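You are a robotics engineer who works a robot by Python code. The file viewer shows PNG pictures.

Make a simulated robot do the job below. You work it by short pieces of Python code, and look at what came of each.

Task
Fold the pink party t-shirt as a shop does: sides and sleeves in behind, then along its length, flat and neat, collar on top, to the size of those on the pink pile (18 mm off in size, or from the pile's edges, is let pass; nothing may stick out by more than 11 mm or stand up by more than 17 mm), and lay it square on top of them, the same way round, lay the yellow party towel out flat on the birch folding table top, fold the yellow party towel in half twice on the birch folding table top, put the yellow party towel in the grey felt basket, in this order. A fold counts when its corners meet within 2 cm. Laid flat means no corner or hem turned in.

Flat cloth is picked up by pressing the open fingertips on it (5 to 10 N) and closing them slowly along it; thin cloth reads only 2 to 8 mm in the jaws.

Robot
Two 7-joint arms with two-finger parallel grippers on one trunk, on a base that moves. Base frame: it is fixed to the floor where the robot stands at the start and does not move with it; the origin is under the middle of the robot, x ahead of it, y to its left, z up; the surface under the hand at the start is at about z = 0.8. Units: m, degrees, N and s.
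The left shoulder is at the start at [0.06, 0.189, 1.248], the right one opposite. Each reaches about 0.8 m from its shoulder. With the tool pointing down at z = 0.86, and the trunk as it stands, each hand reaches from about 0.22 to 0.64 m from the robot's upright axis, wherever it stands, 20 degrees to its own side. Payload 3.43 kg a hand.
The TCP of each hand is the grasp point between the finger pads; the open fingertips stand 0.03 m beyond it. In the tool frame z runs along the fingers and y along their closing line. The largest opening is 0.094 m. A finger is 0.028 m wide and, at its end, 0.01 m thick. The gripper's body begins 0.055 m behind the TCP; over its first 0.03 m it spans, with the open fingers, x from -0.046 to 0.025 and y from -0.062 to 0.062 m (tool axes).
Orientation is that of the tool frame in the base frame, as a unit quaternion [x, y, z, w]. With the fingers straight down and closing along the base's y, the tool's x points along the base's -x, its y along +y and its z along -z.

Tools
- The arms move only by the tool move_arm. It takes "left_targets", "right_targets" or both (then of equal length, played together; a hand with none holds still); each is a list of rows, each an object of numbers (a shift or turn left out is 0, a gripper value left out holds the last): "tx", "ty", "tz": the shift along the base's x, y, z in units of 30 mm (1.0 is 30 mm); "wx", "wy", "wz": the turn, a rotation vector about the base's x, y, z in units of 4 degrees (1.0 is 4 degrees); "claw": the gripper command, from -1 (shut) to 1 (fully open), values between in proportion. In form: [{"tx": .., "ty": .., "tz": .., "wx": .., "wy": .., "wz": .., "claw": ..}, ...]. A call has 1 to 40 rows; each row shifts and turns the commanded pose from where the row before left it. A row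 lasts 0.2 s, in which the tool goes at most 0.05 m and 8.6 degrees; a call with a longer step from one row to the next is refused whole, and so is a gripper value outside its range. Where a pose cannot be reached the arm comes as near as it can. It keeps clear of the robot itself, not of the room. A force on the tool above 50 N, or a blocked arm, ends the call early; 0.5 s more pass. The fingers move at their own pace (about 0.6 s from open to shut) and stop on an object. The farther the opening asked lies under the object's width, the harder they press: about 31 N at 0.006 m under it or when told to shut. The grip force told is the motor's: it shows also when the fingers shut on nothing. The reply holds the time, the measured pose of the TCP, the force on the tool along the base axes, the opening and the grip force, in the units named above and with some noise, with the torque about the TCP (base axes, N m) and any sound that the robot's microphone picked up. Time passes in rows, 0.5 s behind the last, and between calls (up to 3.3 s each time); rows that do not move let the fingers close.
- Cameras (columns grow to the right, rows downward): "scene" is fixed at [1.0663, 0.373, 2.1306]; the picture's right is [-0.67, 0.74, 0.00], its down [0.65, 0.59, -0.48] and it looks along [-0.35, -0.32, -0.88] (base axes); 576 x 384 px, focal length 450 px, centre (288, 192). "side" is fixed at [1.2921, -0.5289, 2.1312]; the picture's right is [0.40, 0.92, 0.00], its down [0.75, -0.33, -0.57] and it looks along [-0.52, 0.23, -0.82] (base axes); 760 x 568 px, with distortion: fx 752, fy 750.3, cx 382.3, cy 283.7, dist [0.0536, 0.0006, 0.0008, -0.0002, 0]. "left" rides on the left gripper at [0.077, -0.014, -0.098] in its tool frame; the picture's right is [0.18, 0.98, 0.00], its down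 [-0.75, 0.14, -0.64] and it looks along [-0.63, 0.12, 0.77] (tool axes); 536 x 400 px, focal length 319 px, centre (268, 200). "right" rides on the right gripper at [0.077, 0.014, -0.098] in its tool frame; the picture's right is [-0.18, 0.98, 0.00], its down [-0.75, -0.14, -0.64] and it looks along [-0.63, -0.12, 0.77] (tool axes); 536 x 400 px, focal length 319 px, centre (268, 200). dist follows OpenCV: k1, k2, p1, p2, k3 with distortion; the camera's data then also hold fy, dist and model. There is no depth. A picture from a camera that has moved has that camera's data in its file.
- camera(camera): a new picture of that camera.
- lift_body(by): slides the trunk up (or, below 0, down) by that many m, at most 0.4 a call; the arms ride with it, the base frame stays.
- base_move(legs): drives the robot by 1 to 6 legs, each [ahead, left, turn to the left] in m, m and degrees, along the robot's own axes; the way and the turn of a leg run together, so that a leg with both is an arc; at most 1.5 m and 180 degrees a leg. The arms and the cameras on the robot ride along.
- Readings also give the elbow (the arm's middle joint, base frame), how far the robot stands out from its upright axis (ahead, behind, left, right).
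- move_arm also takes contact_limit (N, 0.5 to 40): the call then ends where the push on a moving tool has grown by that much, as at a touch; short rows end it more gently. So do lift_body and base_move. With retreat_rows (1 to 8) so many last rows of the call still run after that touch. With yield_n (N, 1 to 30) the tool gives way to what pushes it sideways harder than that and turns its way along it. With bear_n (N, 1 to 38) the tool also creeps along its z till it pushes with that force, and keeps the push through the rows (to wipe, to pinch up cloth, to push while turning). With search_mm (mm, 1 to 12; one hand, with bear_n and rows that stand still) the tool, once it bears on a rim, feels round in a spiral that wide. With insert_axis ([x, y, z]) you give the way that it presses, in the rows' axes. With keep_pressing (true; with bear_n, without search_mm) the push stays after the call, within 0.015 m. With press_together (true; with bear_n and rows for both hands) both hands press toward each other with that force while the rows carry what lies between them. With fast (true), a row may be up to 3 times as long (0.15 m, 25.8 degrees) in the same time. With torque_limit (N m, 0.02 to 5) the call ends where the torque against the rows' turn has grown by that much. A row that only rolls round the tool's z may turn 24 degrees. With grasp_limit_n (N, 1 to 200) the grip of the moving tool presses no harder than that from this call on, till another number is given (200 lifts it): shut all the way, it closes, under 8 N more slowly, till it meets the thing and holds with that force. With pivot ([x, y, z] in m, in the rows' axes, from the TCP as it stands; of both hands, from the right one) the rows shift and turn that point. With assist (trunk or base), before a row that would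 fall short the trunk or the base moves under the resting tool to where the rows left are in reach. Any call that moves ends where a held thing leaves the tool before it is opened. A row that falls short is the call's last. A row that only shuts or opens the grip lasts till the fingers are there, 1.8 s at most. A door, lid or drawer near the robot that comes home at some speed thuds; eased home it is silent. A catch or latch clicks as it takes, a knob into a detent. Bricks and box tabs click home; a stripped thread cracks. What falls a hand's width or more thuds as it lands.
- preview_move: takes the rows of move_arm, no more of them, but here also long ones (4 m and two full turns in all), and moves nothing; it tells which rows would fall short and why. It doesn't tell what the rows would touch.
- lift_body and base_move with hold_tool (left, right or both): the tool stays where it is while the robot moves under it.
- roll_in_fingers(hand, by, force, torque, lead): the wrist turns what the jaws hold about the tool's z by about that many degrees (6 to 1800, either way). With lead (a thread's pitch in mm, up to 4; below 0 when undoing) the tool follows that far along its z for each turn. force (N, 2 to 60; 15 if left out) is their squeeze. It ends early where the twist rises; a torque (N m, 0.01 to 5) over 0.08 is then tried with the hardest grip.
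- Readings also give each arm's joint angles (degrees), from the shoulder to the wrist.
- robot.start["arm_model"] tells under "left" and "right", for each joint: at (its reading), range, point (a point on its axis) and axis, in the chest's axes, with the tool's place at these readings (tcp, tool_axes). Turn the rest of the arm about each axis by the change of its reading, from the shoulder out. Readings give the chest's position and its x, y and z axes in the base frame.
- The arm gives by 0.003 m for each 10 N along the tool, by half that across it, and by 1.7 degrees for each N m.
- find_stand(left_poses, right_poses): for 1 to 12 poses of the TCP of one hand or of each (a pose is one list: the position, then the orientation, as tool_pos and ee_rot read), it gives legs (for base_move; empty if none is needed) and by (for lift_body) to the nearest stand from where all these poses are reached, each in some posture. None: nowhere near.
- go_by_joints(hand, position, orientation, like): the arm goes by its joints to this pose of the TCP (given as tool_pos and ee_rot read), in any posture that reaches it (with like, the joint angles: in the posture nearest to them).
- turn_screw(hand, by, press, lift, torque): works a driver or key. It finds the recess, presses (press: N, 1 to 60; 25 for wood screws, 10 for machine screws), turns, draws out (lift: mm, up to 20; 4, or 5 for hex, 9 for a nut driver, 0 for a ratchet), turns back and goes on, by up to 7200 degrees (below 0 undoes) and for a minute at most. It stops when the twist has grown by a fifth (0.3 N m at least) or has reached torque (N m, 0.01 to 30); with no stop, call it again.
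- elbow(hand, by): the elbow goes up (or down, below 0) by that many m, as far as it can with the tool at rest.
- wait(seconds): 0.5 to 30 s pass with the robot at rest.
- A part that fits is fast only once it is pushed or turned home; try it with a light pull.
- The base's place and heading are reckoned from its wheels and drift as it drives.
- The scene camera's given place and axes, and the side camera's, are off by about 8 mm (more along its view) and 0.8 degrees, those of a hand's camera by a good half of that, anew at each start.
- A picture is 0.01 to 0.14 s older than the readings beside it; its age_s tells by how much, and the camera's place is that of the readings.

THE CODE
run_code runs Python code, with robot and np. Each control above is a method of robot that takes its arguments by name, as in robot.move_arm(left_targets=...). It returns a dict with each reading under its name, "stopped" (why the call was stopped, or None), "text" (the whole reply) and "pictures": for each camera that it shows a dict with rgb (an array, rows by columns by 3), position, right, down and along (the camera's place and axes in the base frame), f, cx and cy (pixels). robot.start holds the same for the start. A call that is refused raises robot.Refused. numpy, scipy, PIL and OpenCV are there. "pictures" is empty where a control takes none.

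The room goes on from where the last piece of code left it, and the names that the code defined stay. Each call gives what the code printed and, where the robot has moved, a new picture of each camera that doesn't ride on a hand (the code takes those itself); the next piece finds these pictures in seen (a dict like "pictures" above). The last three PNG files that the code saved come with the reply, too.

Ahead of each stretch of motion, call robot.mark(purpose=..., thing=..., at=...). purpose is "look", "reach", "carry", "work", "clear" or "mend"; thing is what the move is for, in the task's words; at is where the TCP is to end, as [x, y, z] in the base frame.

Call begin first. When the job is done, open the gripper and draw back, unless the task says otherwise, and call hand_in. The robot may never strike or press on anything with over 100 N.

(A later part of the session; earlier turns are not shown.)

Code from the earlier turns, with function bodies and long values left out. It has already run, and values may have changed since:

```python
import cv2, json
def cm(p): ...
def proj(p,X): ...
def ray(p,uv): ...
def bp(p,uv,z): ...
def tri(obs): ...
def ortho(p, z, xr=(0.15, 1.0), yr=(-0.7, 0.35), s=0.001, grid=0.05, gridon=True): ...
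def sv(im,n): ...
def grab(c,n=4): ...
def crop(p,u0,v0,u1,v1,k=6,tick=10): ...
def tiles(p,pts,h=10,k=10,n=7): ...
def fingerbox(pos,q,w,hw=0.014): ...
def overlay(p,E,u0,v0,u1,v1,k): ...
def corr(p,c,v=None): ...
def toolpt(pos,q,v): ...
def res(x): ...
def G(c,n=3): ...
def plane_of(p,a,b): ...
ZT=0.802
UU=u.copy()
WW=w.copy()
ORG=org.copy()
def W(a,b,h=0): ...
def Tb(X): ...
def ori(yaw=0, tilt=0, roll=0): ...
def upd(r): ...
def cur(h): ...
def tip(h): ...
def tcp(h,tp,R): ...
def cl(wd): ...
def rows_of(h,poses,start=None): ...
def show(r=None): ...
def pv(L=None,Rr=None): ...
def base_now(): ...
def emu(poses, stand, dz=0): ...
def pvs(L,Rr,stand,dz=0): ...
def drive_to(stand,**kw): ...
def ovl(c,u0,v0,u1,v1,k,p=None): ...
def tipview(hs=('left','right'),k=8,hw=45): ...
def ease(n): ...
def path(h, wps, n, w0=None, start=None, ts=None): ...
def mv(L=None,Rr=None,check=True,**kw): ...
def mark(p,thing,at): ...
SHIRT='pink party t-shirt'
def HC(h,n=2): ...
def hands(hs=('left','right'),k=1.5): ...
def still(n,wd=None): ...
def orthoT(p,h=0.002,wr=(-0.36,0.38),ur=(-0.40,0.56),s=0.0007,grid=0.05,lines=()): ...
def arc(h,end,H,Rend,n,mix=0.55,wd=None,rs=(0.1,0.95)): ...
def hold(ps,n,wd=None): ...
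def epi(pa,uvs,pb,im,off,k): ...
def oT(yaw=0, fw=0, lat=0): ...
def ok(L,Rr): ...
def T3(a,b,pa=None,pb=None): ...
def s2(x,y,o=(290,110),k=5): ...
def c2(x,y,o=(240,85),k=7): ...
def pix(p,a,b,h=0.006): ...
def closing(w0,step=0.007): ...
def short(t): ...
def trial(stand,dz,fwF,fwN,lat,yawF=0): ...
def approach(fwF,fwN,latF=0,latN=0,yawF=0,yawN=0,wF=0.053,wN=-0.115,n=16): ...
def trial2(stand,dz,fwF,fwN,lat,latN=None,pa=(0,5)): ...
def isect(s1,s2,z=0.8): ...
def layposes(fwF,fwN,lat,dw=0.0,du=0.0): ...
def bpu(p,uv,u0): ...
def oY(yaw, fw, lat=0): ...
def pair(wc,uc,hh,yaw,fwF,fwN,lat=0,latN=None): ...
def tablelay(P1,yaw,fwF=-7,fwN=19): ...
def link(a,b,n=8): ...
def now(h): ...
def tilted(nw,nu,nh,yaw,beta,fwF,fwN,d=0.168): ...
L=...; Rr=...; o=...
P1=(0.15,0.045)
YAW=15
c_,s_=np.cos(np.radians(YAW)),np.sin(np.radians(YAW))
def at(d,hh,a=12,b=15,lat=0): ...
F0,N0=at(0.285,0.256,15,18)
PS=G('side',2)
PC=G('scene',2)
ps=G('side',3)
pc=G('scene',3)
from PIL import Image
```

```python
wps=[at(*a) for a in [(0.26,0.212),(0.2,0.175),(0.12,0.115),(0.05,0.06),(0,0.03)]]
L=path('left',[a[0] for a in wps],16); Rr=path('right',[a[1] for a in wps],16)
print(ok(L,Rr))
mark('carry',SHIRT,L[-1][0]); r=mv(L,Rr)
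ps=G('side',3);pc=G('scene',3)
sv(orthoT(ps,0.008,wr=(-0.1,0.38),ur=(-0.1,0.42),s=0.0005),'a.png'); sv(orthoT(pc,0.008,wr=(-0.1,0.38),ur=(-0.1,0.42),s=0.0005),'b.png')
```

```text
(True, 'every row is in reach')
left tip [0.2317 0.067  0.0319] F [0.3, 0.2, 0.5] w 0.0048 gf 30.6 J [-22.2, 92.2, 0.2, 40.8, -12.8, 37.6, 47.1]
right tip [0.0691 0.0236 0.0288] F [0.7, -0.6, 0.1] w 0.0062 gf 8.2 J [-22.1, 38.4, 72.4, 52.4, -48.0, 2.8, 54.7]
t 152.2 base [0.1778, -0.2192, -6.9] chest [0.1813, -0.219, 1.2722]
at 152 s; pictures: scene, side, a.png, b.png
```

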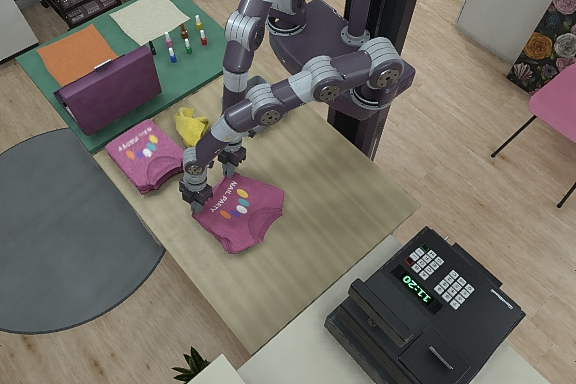

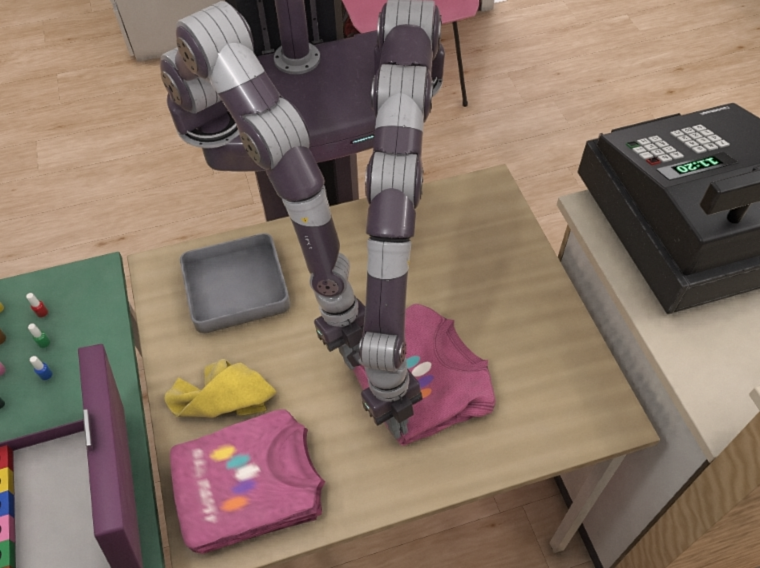

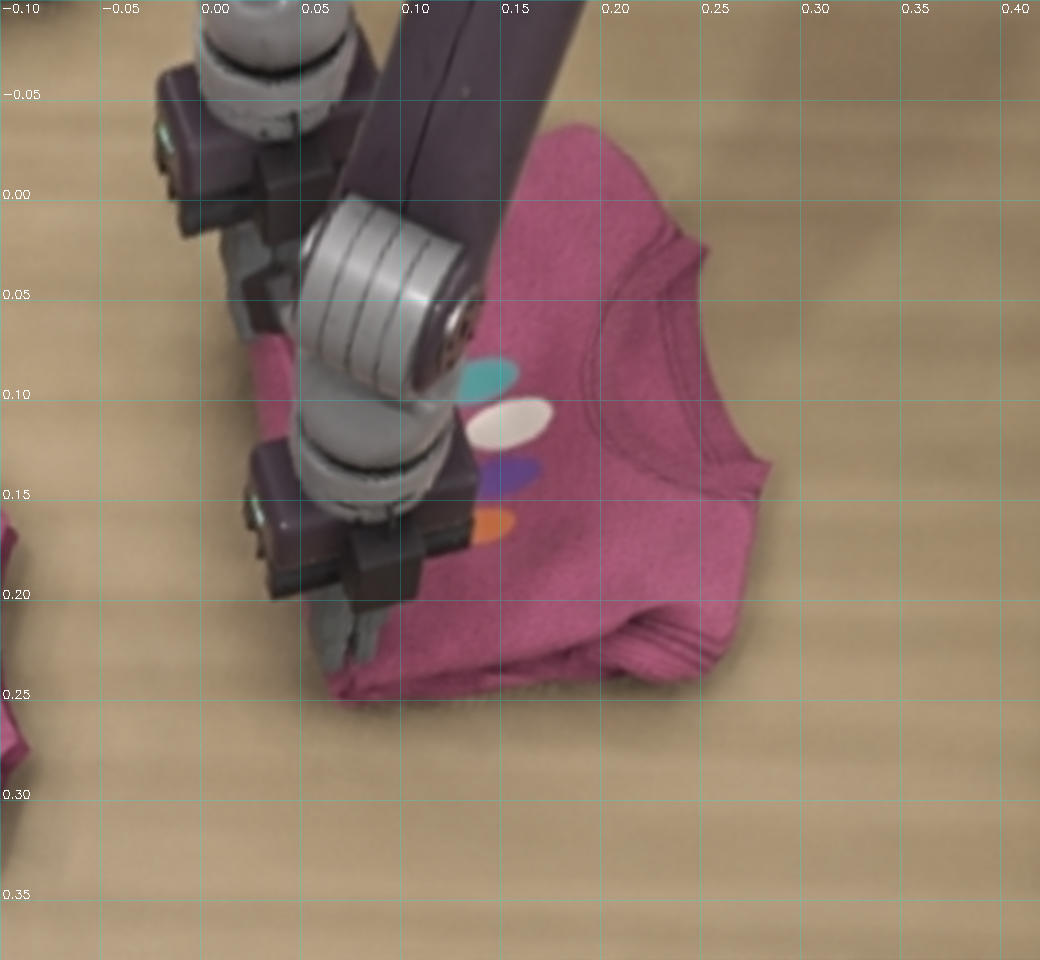

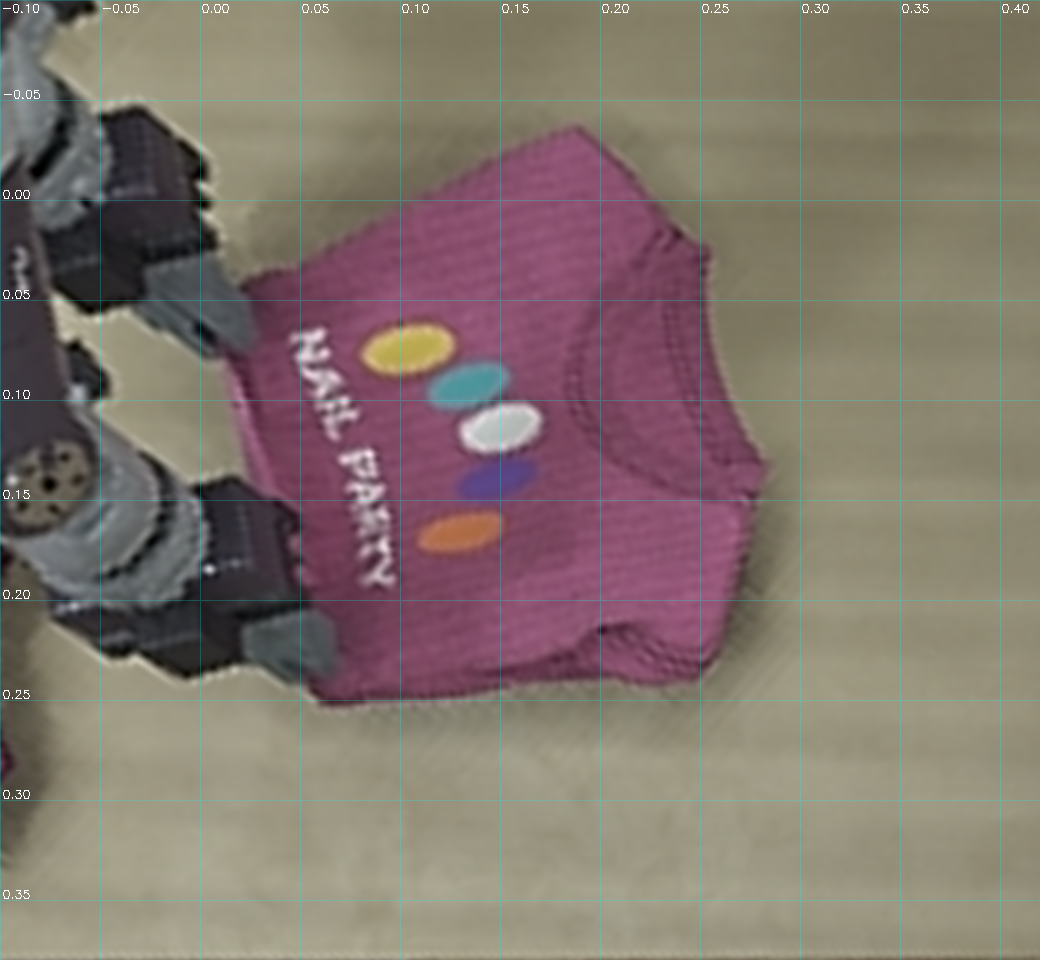

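```python
pl=HC('left');pr=HC('right')
sv(np.vstack([cv2.resize(pl['rgb'],None,fx=1.6,fy=1.6,interpolation=cv2.INTER_CUBIC),cv2.resize(pr['rgb'],None,fx=1.6,fy=1.6,interpolation=cv2.INTER_CUBIC)]),'a.png')
ps=G('side',6);pc=G('scene',6)
sv(crop(ps,340,290,510,460,6),'b.png'); sv(crop(pc,180,160,300,270,8),'c.png')
```

```text
at 152 s; pictures: a.png, b.png, c.png
```

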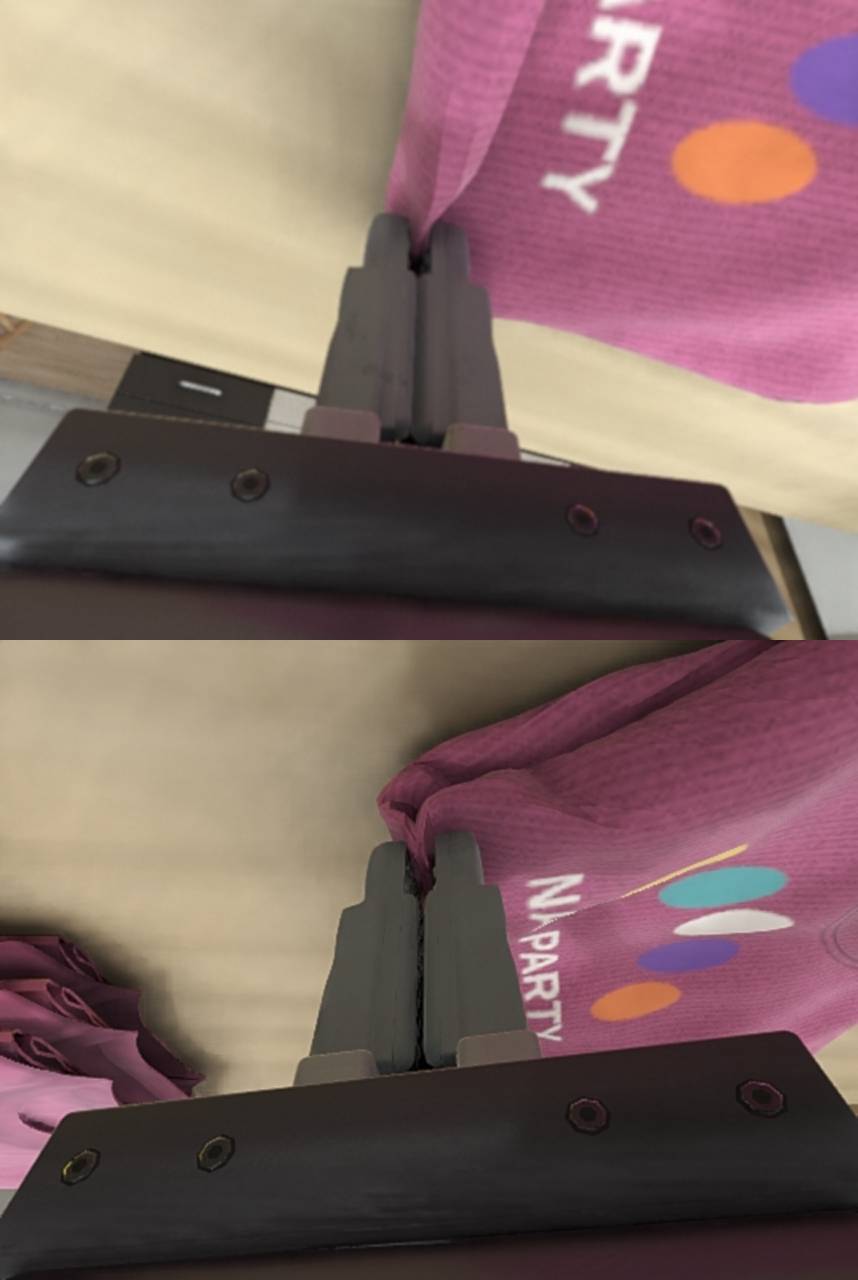

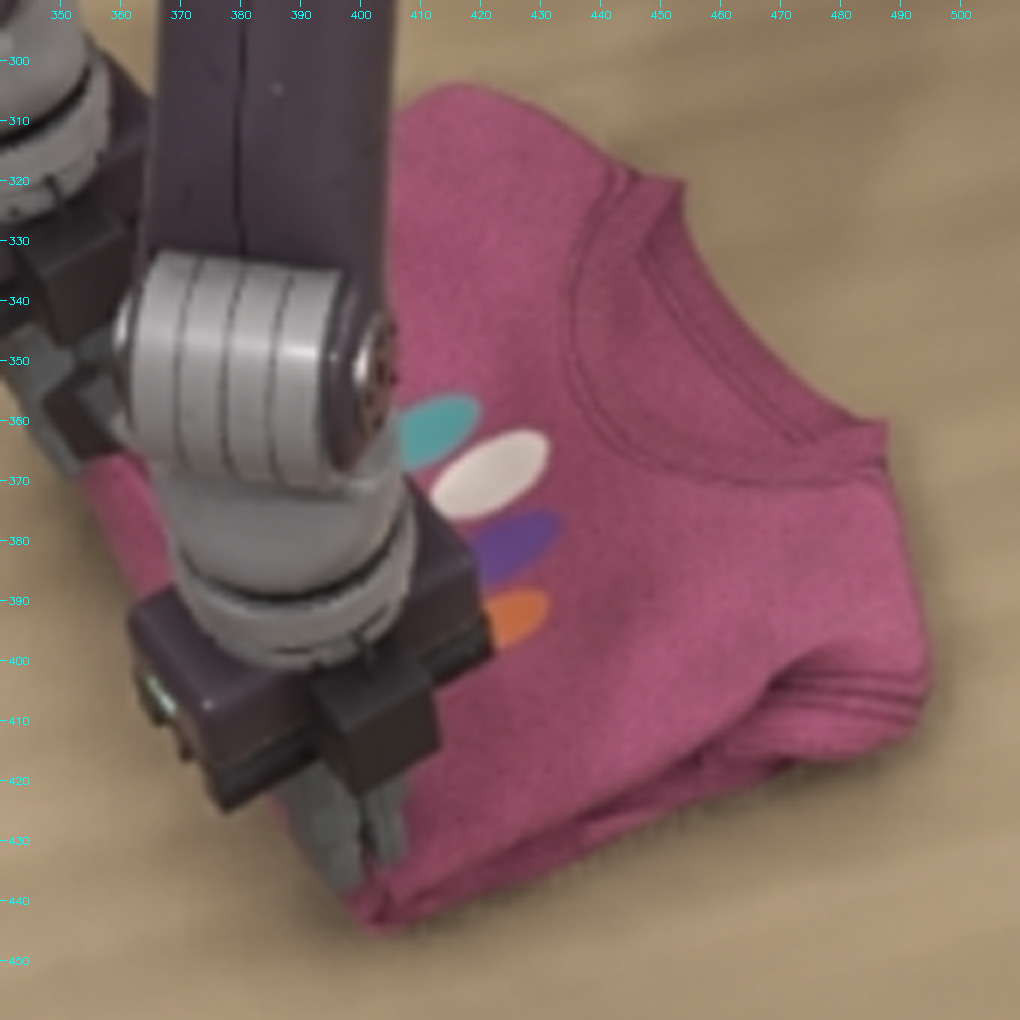

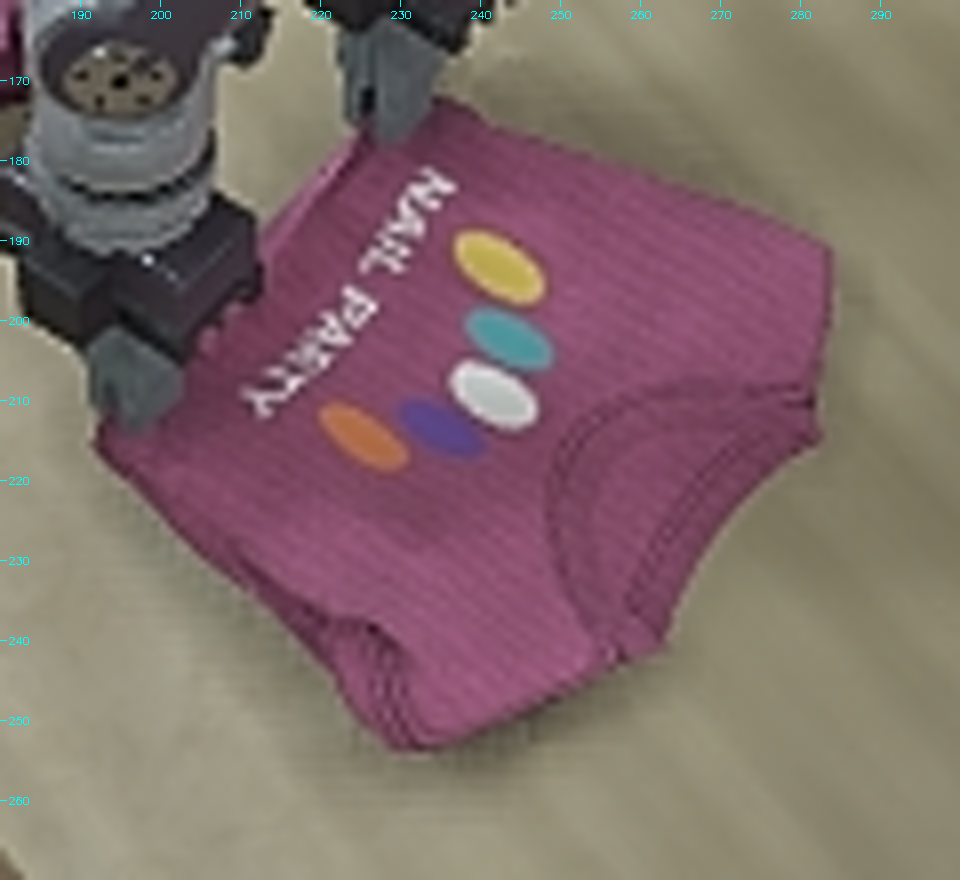

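```python
bb=np.array([np.cos(np.radians(15.3)),np.sin(np.radians(15.3))]); aa=np.array([-bb[1],bb[0]]); XC=0.147
def S(x,y,h): q=(XC+x)*bb+y*aa; return W(q[0],q[1],h)
def Sb(X): t=Tb(X); return np.array([t[:2]@bb-XC,t[:2]@aa,t[2]])
print(Sb(tip('left')),Sb(tip('right')))
l0=Sb(tip('left')); r0=Sb(tip('right'))
L1=path('left',[(S(l0[0],l0[1]-0.017,0.016),oY(15,12,20),None)],4)
R1=path('right',[(S(r0[0],r0[1]-0.017,0.012),oY(15,15,20),None)],4)
L2=[(L1[-1][0],L1[-1][1],0.03)]*2
L3=path('left',[(S(l0[0],l0[1]-0.03,0.06),oY(12,12,15),0.035),(S(0.0,0.15,0.11),oY(-35,10,0),0.04),(S(-0.097,0.25,0.04),oY(-75,30,0),0.04)],14,w0=0.03,start=L1[-1])
L=L1+L2+L3; Rr=R1+[R1[-1]]*(len(L)-len(R1))
print(ok(L,Rr))
```

```text
[0.09417055 0.00345039 0.03190611] [-0.07413177  0.0044993   0.02881668]
(False, 'left hand would fall short: row 2, 3, 4, 5, 6, 7, 8, 9 (row 2: joint 6 at its end (1 is at the shoulder); short by 0.008 m and 5.0 degrees; another posture of the arm reaches the last pose; with assist the robot looks for a place from which the rows are in reach)')
at 152 s; pictures: scene, side
```

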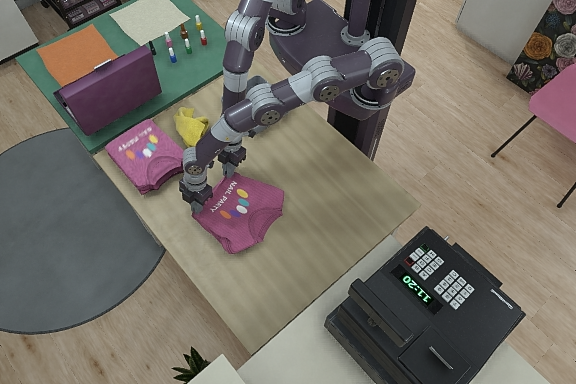

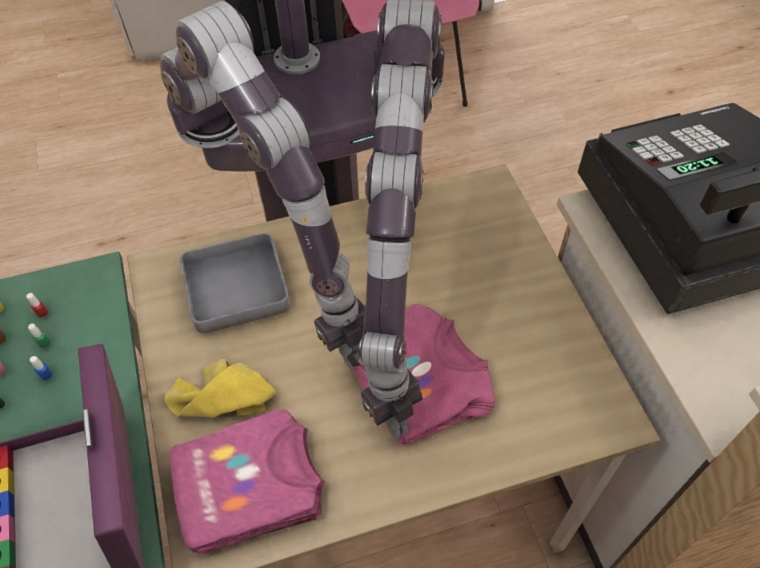

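```python
for la,ra in ((3,15),(0,10),(0,0)):
    L1=path('left',[(S(l0[0],l0[1]-0.012,0.017),oY(15,15,la),None)],3)
    R1=path('right',[(S(r0[0],r0[1]-0.012,0.013),oY(15,15,ra),None)],3)
    L2=[(L1[-1][0],L1[-1][1],0.03)]*2
    L3=path('left',[(S(l0[0],l0[1]-0.018,0.06),oY(12,15,0),0.035),(S(0.0,0.15,0.11),oY(-35,10,0),0.04),(S(-0.097,0.25,0.04),oY(-75,30,0),0.04)],14,w0=0.03,start=L1[-1])
    L=L1+L2+L3; Rr=R1+[R1[-1]]*(len(L)-len(R1))
    o=ok(L,Rr); print(la,ra,o)
    if o[0]: break
if o[0]:
    mark('mend',SHIRT,L[-1][0]); r=mv(L,Rr)
    pl=HC('left'); sv(cv2.resize(pl['rgb'],None,fx=2,fy=2,interpolation=cv2.INTER_CUBIC),'a.png')
    ps=G('side',4);pc=G('scene',4)
    sv(orthoT(ps,0.01,wr=(-0.1,0.33),ur=(-0.06,0.36),s=0.0005),'b.png')
```

```text
3 15 (True, 'every row is in reach')
Traceback (most recent call last):
  File "code66", line 10, in <module>
    mark('mend',SHIRT,L[-1][0]); r=mv(L,Rr)
                                   ~~^^^^^^
  File "code12", line 29, in mv
    r=upd(robot.move_arm(**a,**kw)); show(r); return r
          ~~~~~~~~~~~~~~^^^^^^^^^^
Refused: row 11 steps farther than a row can; nothing moved
at 152 s; pictures: scene, side
```

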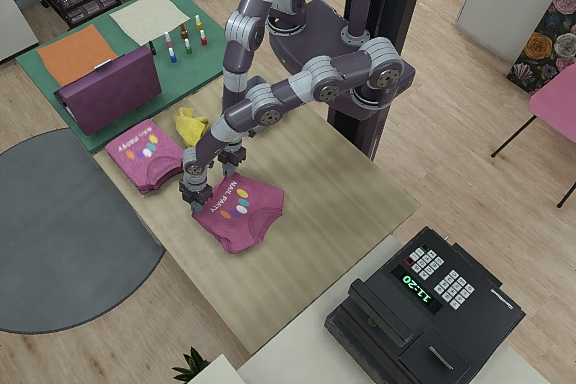

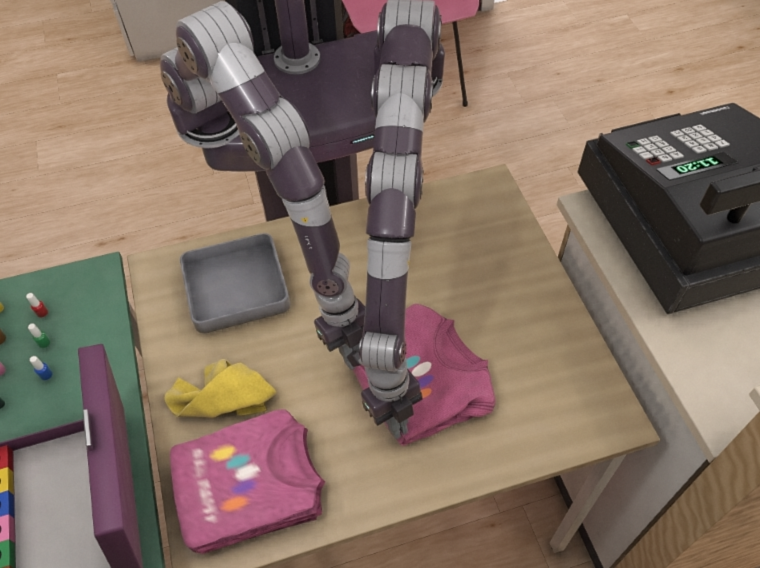

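```python
L3=path('left',[(S(l0[0],l0[1]-0.018,0.06),oY(12,15,0),0.035),(S(0.0,0.15,0.11),oY(-35,10,0),0.04),(S(-0.097,0.25,0.04),oY(-75,30,0),0.04)],20,w0=0.03,start=L1[-1])
L=L1+L2+L3; Rr=R1+[R1[-1]]*(len(L)-len(R1))
mark('mend',SHIRT,L[-1][0]); r=mv(L,Rr)
pl=HC('left'); sv(cv2.resize(pl['rgb'],None,fx=2,fy=2,interpolation=cv2.INTER_CUBIC),'a.png')
ps=G('side',4);pc=G('scene',4)
sv(orthoT(ps,0.01,wr=(-0.1,0.33),ur=(-0.06,0.36),s=0.0005),'b.png')
```

```text
left tip [-0.0175  0.2552  0.04  ] F [-0.5, 0.3, 1.2] w 0.0409 gf 0.1 J [22.6, 29.6, 87.6, 51.9, 64.9, 32.8, -159.7]
right tip [0.0719 0.0119 0.0129] F [1.0, -0.7, 0.8] w 0.006 gf 7.6 J [-9.7, 56.1, 43.3, 74.7, -64.0, -18.2, 59.1]
t 158.3 base [0.1778, -0.2192, -6.9] chest [0.1806, -0.2179, 1.2714]
at 158 s; pictures: scene, side, a.png, b.png
```

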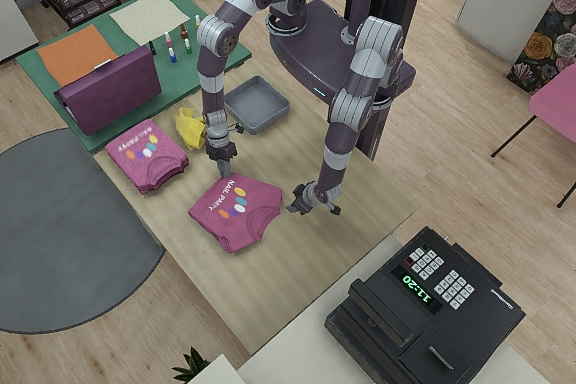

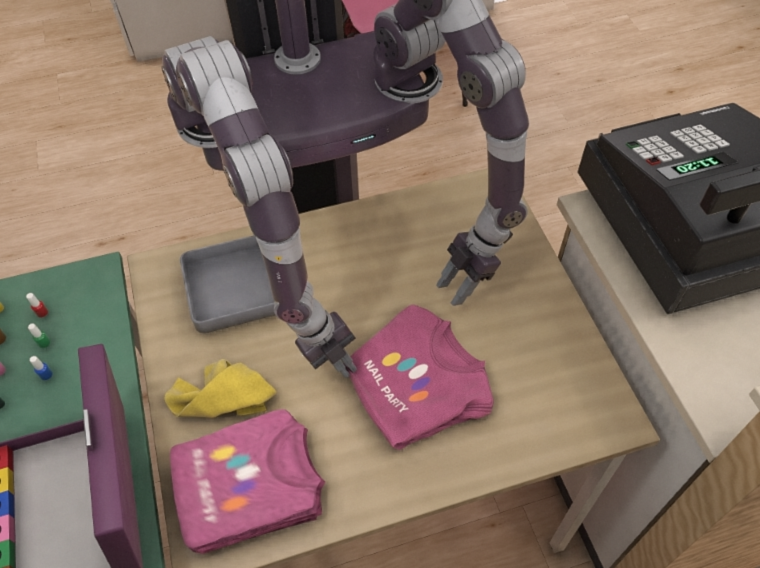

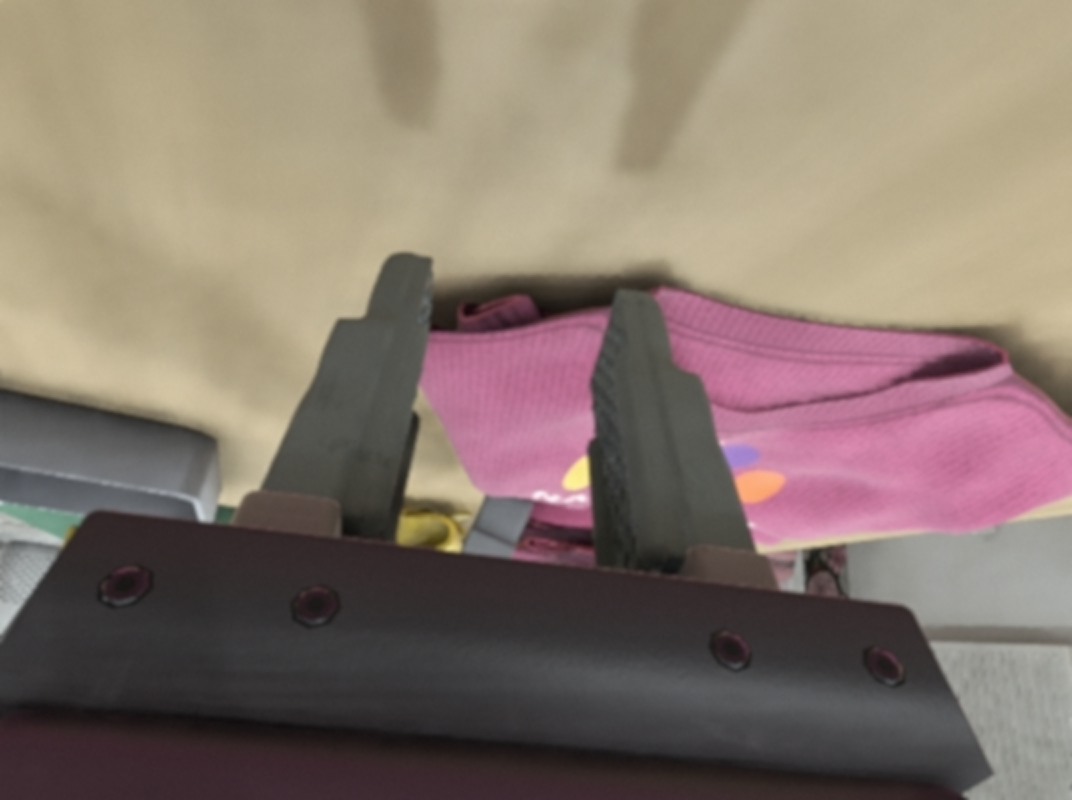

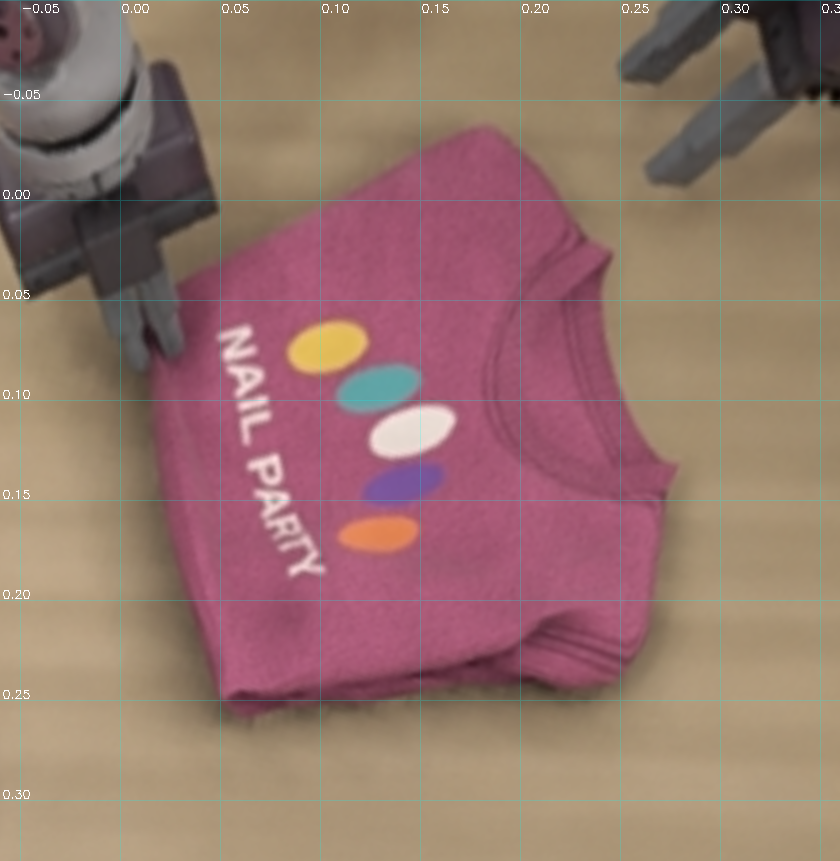

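```python
pl=HC('left')
im=crop(pl,190,120,380,240,6); im=np.clip((im/255.)**0.7*255,0,255).astype(np.uint8); sv(im,'a.png')
ps=G('side',8);pc=G('scene',8)
sv(crop(ps,340,290,510,460,6),'b.png'); sv(crop(pc,180,160,300,270,8),'c.png')
```

```text
at 158 s; pictures: a.png, b.png, c.png
```

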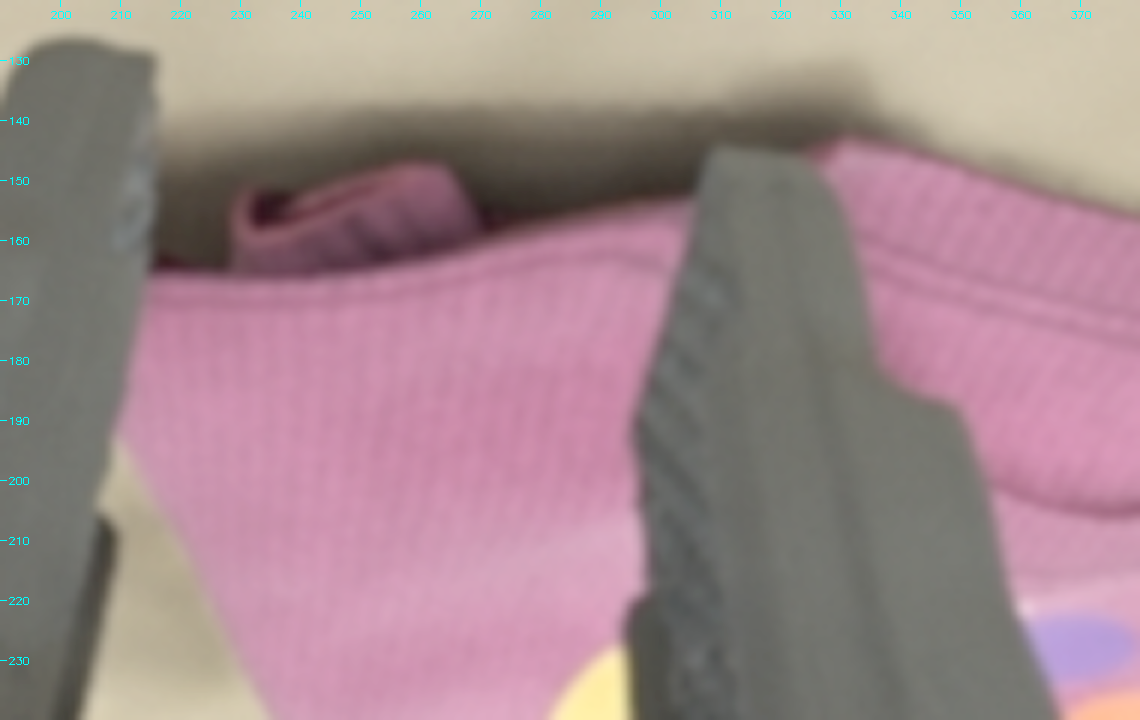

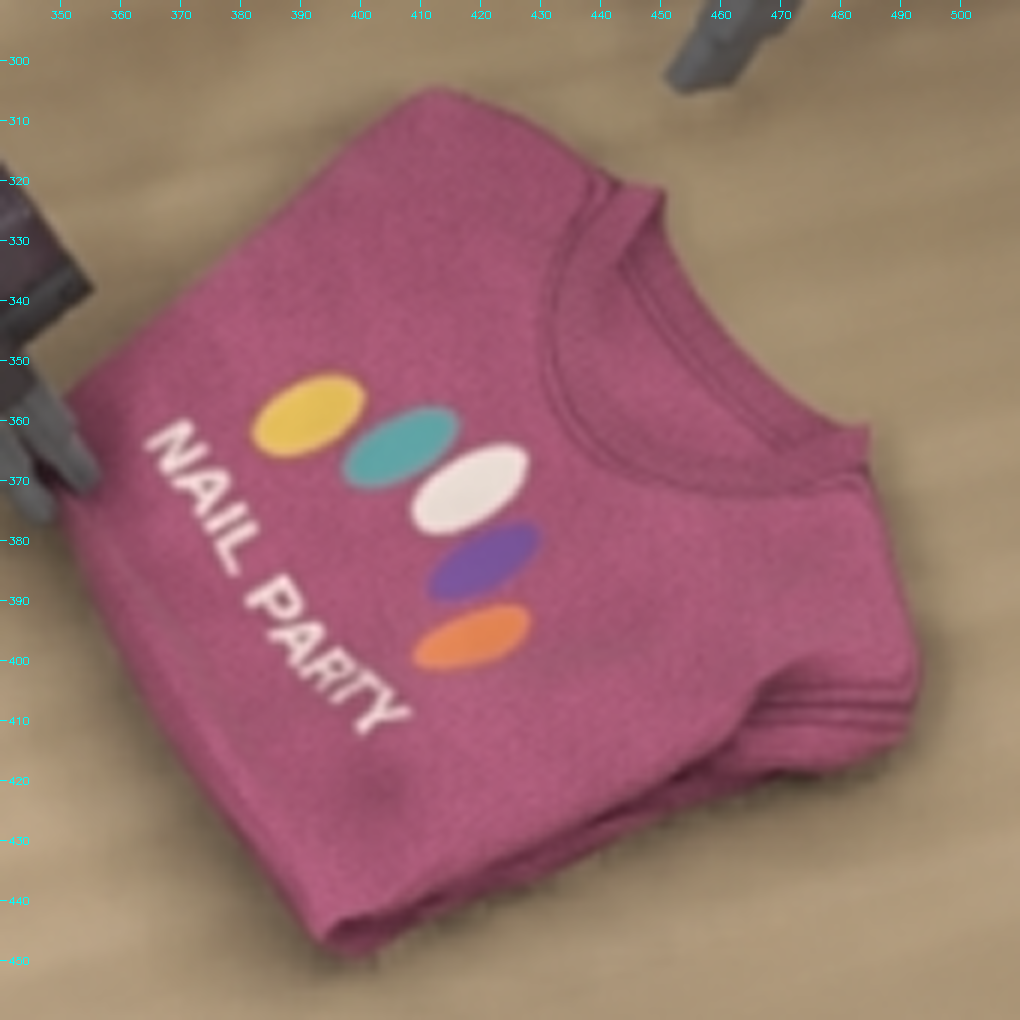

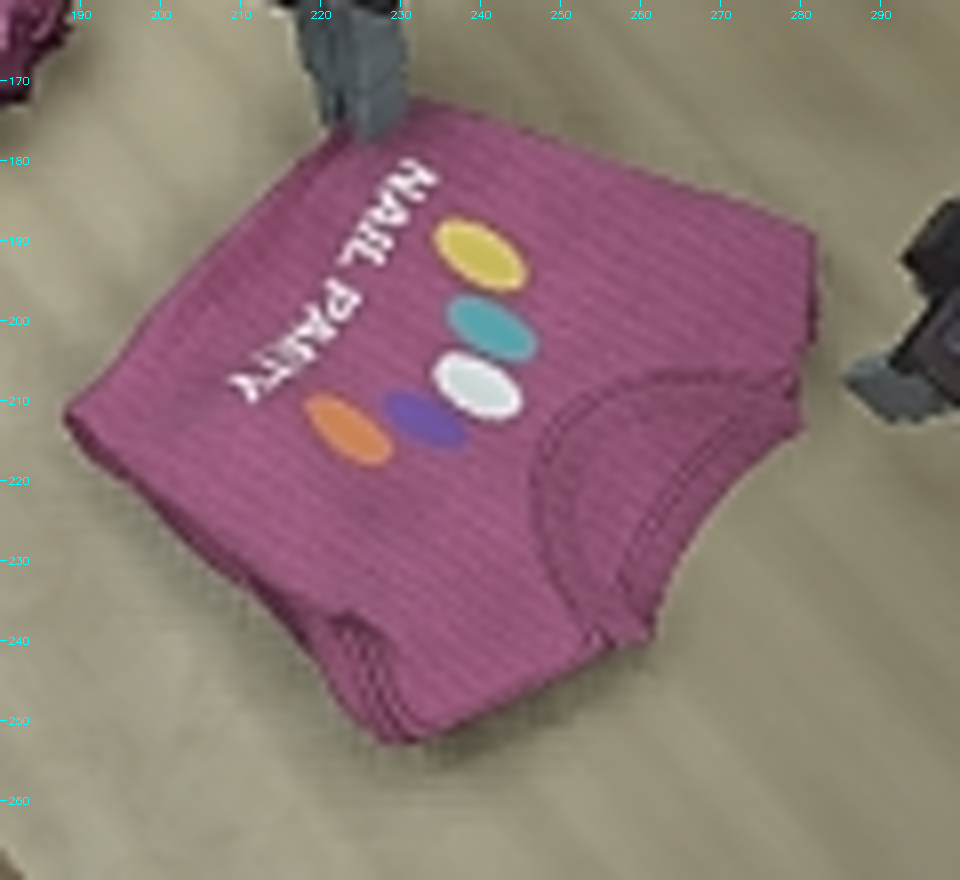

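```python
def tr(*v):
    X,e=tri(list(v)); return np.round(Sb(X),3),np.round(e,1)
print('near collar tip',tr((ps,(450.5,321.5)),(pc,(280.3,213)),(pl,(330,143))))
print('far collar tip',tr((ps,(484.5,361)),(pc,(261.5,239.5)),(pl,(503,174))))
print('yellow',tr((ps,(391.5,359)),(pc,(240,192))),'teal',tr((ps,(406.8,364.5)),(pc,(241.5,201))),'white',tr((ps,(418.3,371.5)),(pc,(239.7,208))),'purple',tr((ps,(420.7,383.7)),(pc,(233,212.5)),),'orange',tr((ps,(418.7,396)),(pc,(223.5,213.7)),(pl,(380,243))))
print('near sh corner',tr((ps,(412.5,305)),(pc,(281.5,189))))
print('far fold corner',tr((ps,(393.5,446)),(pc,(188.3,211.5))))
print('far sh notch',tr((ps,(467,403)),(pc,(223,236.5))))
for uv in [(229,153),(232,160),(240,157),(258,147.5),(264,148),(270,158)]:
    print(uv,[np.round(Sb(bp(pl,uv,ZT+h)[0]),3) for h in (0.002,0.008,0.014)])
# shoulder edge: intersect side outline with left view
def curve_h(pa,uvs,pb,poly):
    poly=np.array(poly,float); out=[]
    for uv in uvs:
        best=None
        for h in np.arange(0,0.05,0.0005):
            X=bp(pa,uv,ZT+h)[0]; q=proj(pb,X)[0]; e=abs(np.interp(q[0],poly[:,0],poly[:,1])-q[1])
            if best is None or e<best[0]: best=(e,np.round(Sb(X),3),q.round())
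        out.append(best)
    return out
for o in curve_h(ps,[(416,305),(422,307),(430,311),(436,316)],pl,[(200,163),(215,164.5),(240,165.5),(260,163),(280,157),(305,152.5)]): print(o)
```

```text
near collar tip (array([-0.055,  0.23 ,  0.011]), array([0., 0., 0.]))
far collar tip (array([0.055, 0.233, 0.012]), array([0., 0., 0.]))
yellow (array([-0.042,  0.077,  0.023]), array([0., 0.])) teal (array([-0.02 ,  0.098,  0.015]), array([0., 0.])) white (array([0.004, 0.109, 0.014]), array([0., 0.])) purple (array([0.028, 0.099, 0.011]), array([0., 0.])) orange (array([0.052, 0.079, 0.021]), array([0., 0., 0.]))
near sh corner (array([-0.13 ,  0.184,  0.018]), array([0., 0.]))
far fold corner (array([ 0.111, -0.018,  0.025]), array([0., 0.]))
far sh notch (array([0.123, 0.137, 0.047]), array([0., 0.]))
(229, 153) [array([-0.112,  0.185,  0.002]), array([-0.111,  0.197,  0.008]), array([-0.111,  0.208,  0.014])]
(232, 160) [array([-0.109,  0.175,  0.002]), array([-0.109,  0.187,  0.008]), array([-0.108,  0.199,  0.014])]
(240, 157) [array([-0.103,  0.182,  0.002]), array([-0.103,  0.193,  0.008]), array([-0.103,  0.205,  0.014])]
(258, 147.5) [array([-0.092,  0.2  ,  0.002]), array([-0.093,  0.21 ,  0.008]), array([-0.094,  0.22 ,  0.014])]
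(264, 148) [array([-0.088,  0.2  ,  0.002]), array([-0.089,  0.211,  0.008]), array([-0.09 ,  0.221,  0.014])]
(270, 158) [array([-0.082,  0.188,  0.002]), array([-0.084,  0.199,  0.008]), array([-0.085,  0.21 ,  0.014])]
(np.float64(0.2564382481007783), array([-0.126,  0.191,  0.016]), array([205., 164.]))
(np.float64(0.16777445984652672), array([-0.114,  0.198,  0.018]), array([222., 165.]))
(np.float64(0.38466252739590345), array([-0.097,  0.206,  0.018]), array([249., 164.]))
(np.float64(0.3282926378983575), array([-0.082,  0.211,  0.014]), array([274., 158.]))
at 158 s; pictures: none, as the robot has not moved
```

```python
im=crop(pl,380,130,536,290,6); im=np.clip((im/255.)**0.7*255,0,255).astype(np.uint8); sv(im,'a.png')
for o in curve_h(ps,[(485.5,372),(488,381),(490.5,390),(492.5,398)],pc,[(230,252.6),(234,251.8),(240,248.7),(246,245.5),(252,242.3),(256,240.6)]): print(o)
def orthoS(p,h=0.012,xr=(-0.18,0.2),yr=(-0.06,0.3),s=0.0004,grid=0.02):
    a=np.arange(xr[0],xr[1],s); b=np.arange(yr[0],yr[1],s); B,A=np.meshgrid(b,a)
    q=(XC+A.reshape(-1,1))*bb+B.reshape(-1,1)*aa
    X=np.c_[ORG+q[:,:1]*WW+q[:,1:]*UU,np.full(A.size,ZT+h)]
    uv=proj(p,X).astype(np.float32)-0.5
    im=cv2.remap(p['rgb'],uv[:,0].reshape(A.shape),uv[:,1].reshape(A.shape),cv2.INTER_CUBIC); ov=im.copy()
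    gx=np.arange(np.ceil(xr[0]/grid-1e-6)*grid,xr[1],grid); gy=np.arange(np.ceil(yr[0]/grid-1e-6)*grid,yr[1],grid)
    for x in gx: r=int(round((x-xr[0])/s)); cv2.line(ov,(0,r),(im.shape[1],r),(0,255,255),1)
    for y in gy: c=int(round((y-yr[0])/s)); cv2.line(ov,(c,0),(c,im.shape[0]),(0,255,255),1)
    im=cv2.addWeighted(ov,0.15,im,0.85,0)
    for x in gx: cv2.putText(im,f'{x:.2f}',(2,int(round((x-xr[0])/s))-2),0,0.4,(255,255,255),1)
    for y in gy: cv2.putText(im,f'{y:.2f}',(int(round((y-yr[0])/s))+1,12),0,0.4,(255,255,255),1)
    return im
sv(orthoS(ps),'b.png'); sv(orthoS(pc),'c.png')
```

```text
(np.float64(0.03289579167793022), array([0.078, 0.217, 0.018]), array([253., 242.]))
(np.float64(0.009672262280645327), array([0.097, 0.208, 0.02 ]), array([247., 245.]))
(np.float64(0.0034650988230851), array([0.115, 0.2  , 0.022]), array([242., 248.]))
(np.float64(0.00973471905246015), array([0.131, 0.193, 0.022]), array([237., 250.]))
at 158 s; pictures: a.png, b.png, c.png
```

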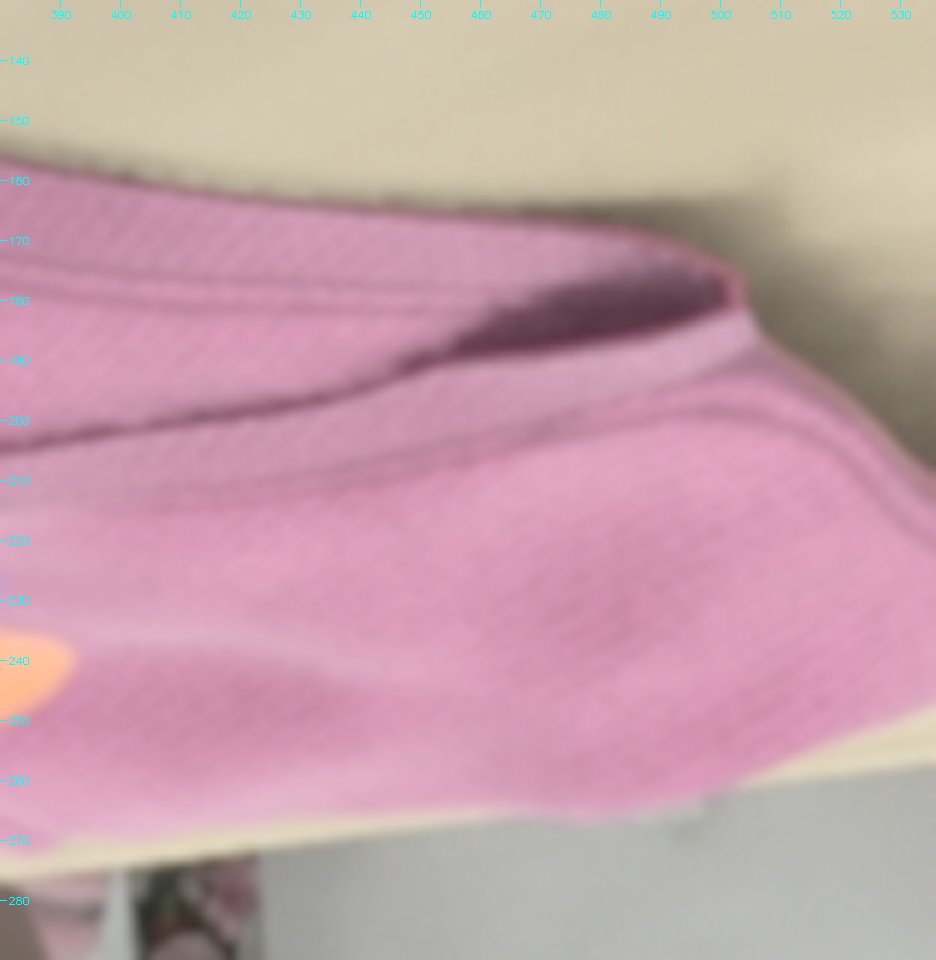

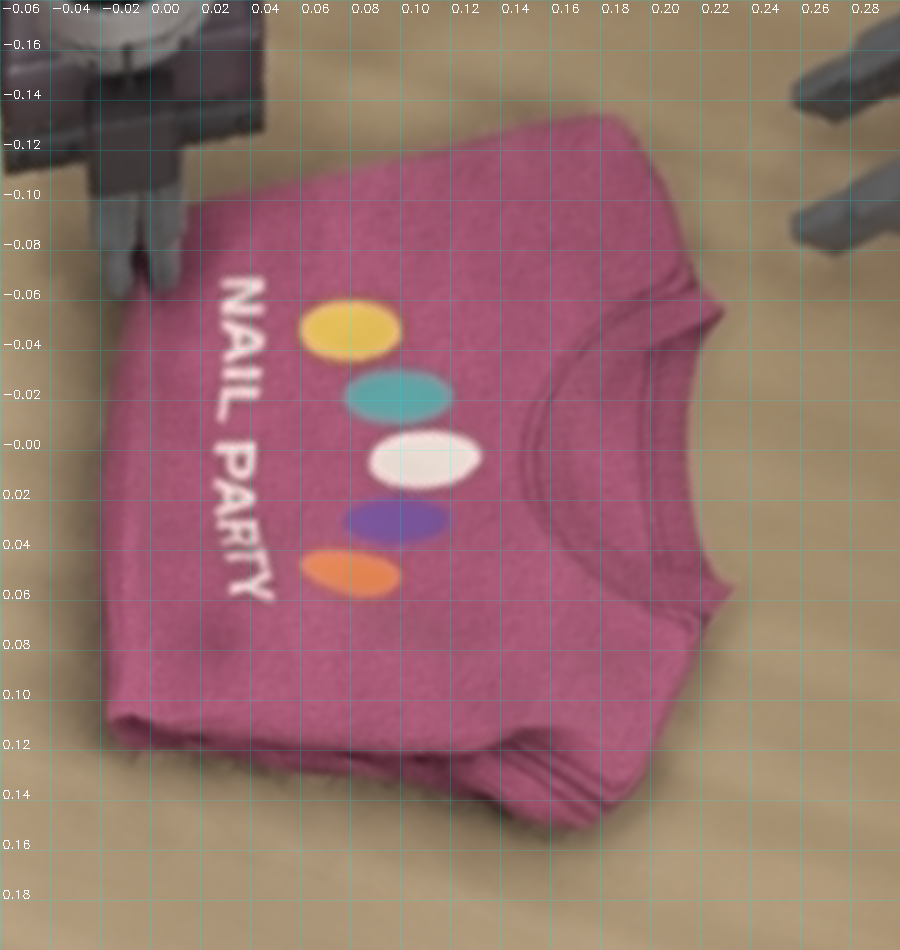

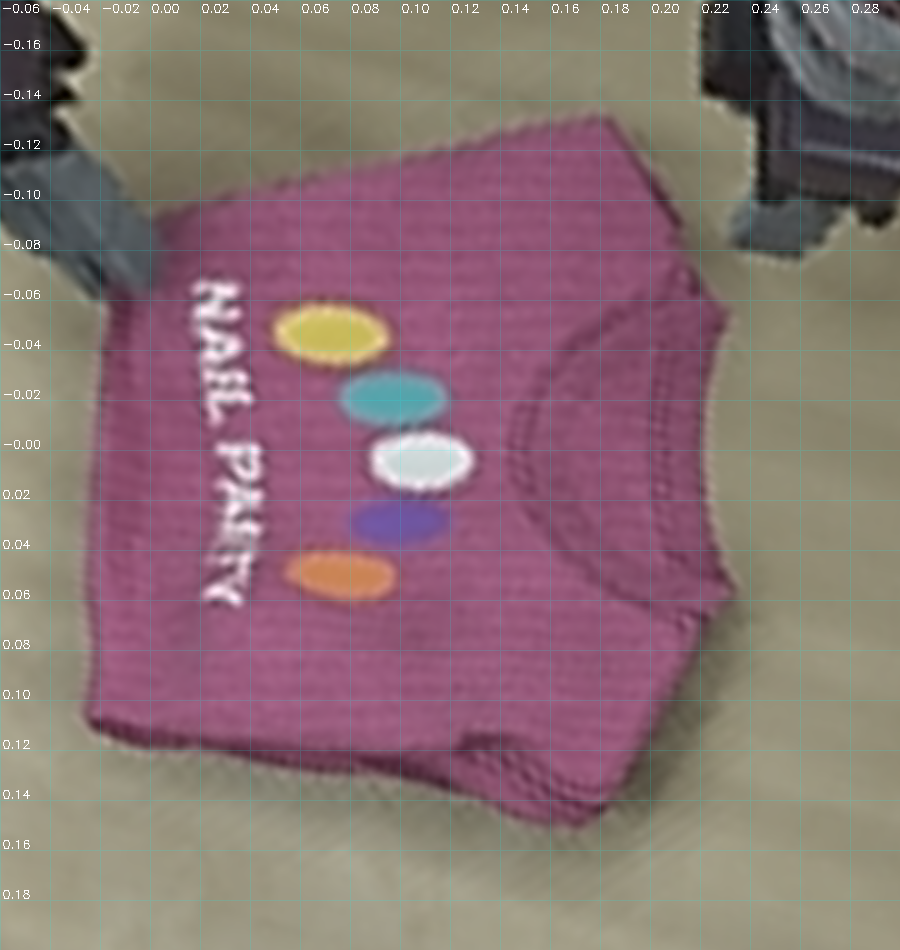

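```python
pl=HC('left',10)
a=pl['rgb'].astype(np.float32); b=cv2.GaussianBlur(a,(0,0),1.6); s=np.clip(a+1.5*(a-b),0,255)
q=dict(pl); q['rgb']=np.clip((s/255.)**0.55*300-45,0,255).astype(np.uint8)
sv(crop(q,205,130,315,185,10),'a.png')
```

```text
at 158 s; pictures: a.png
```

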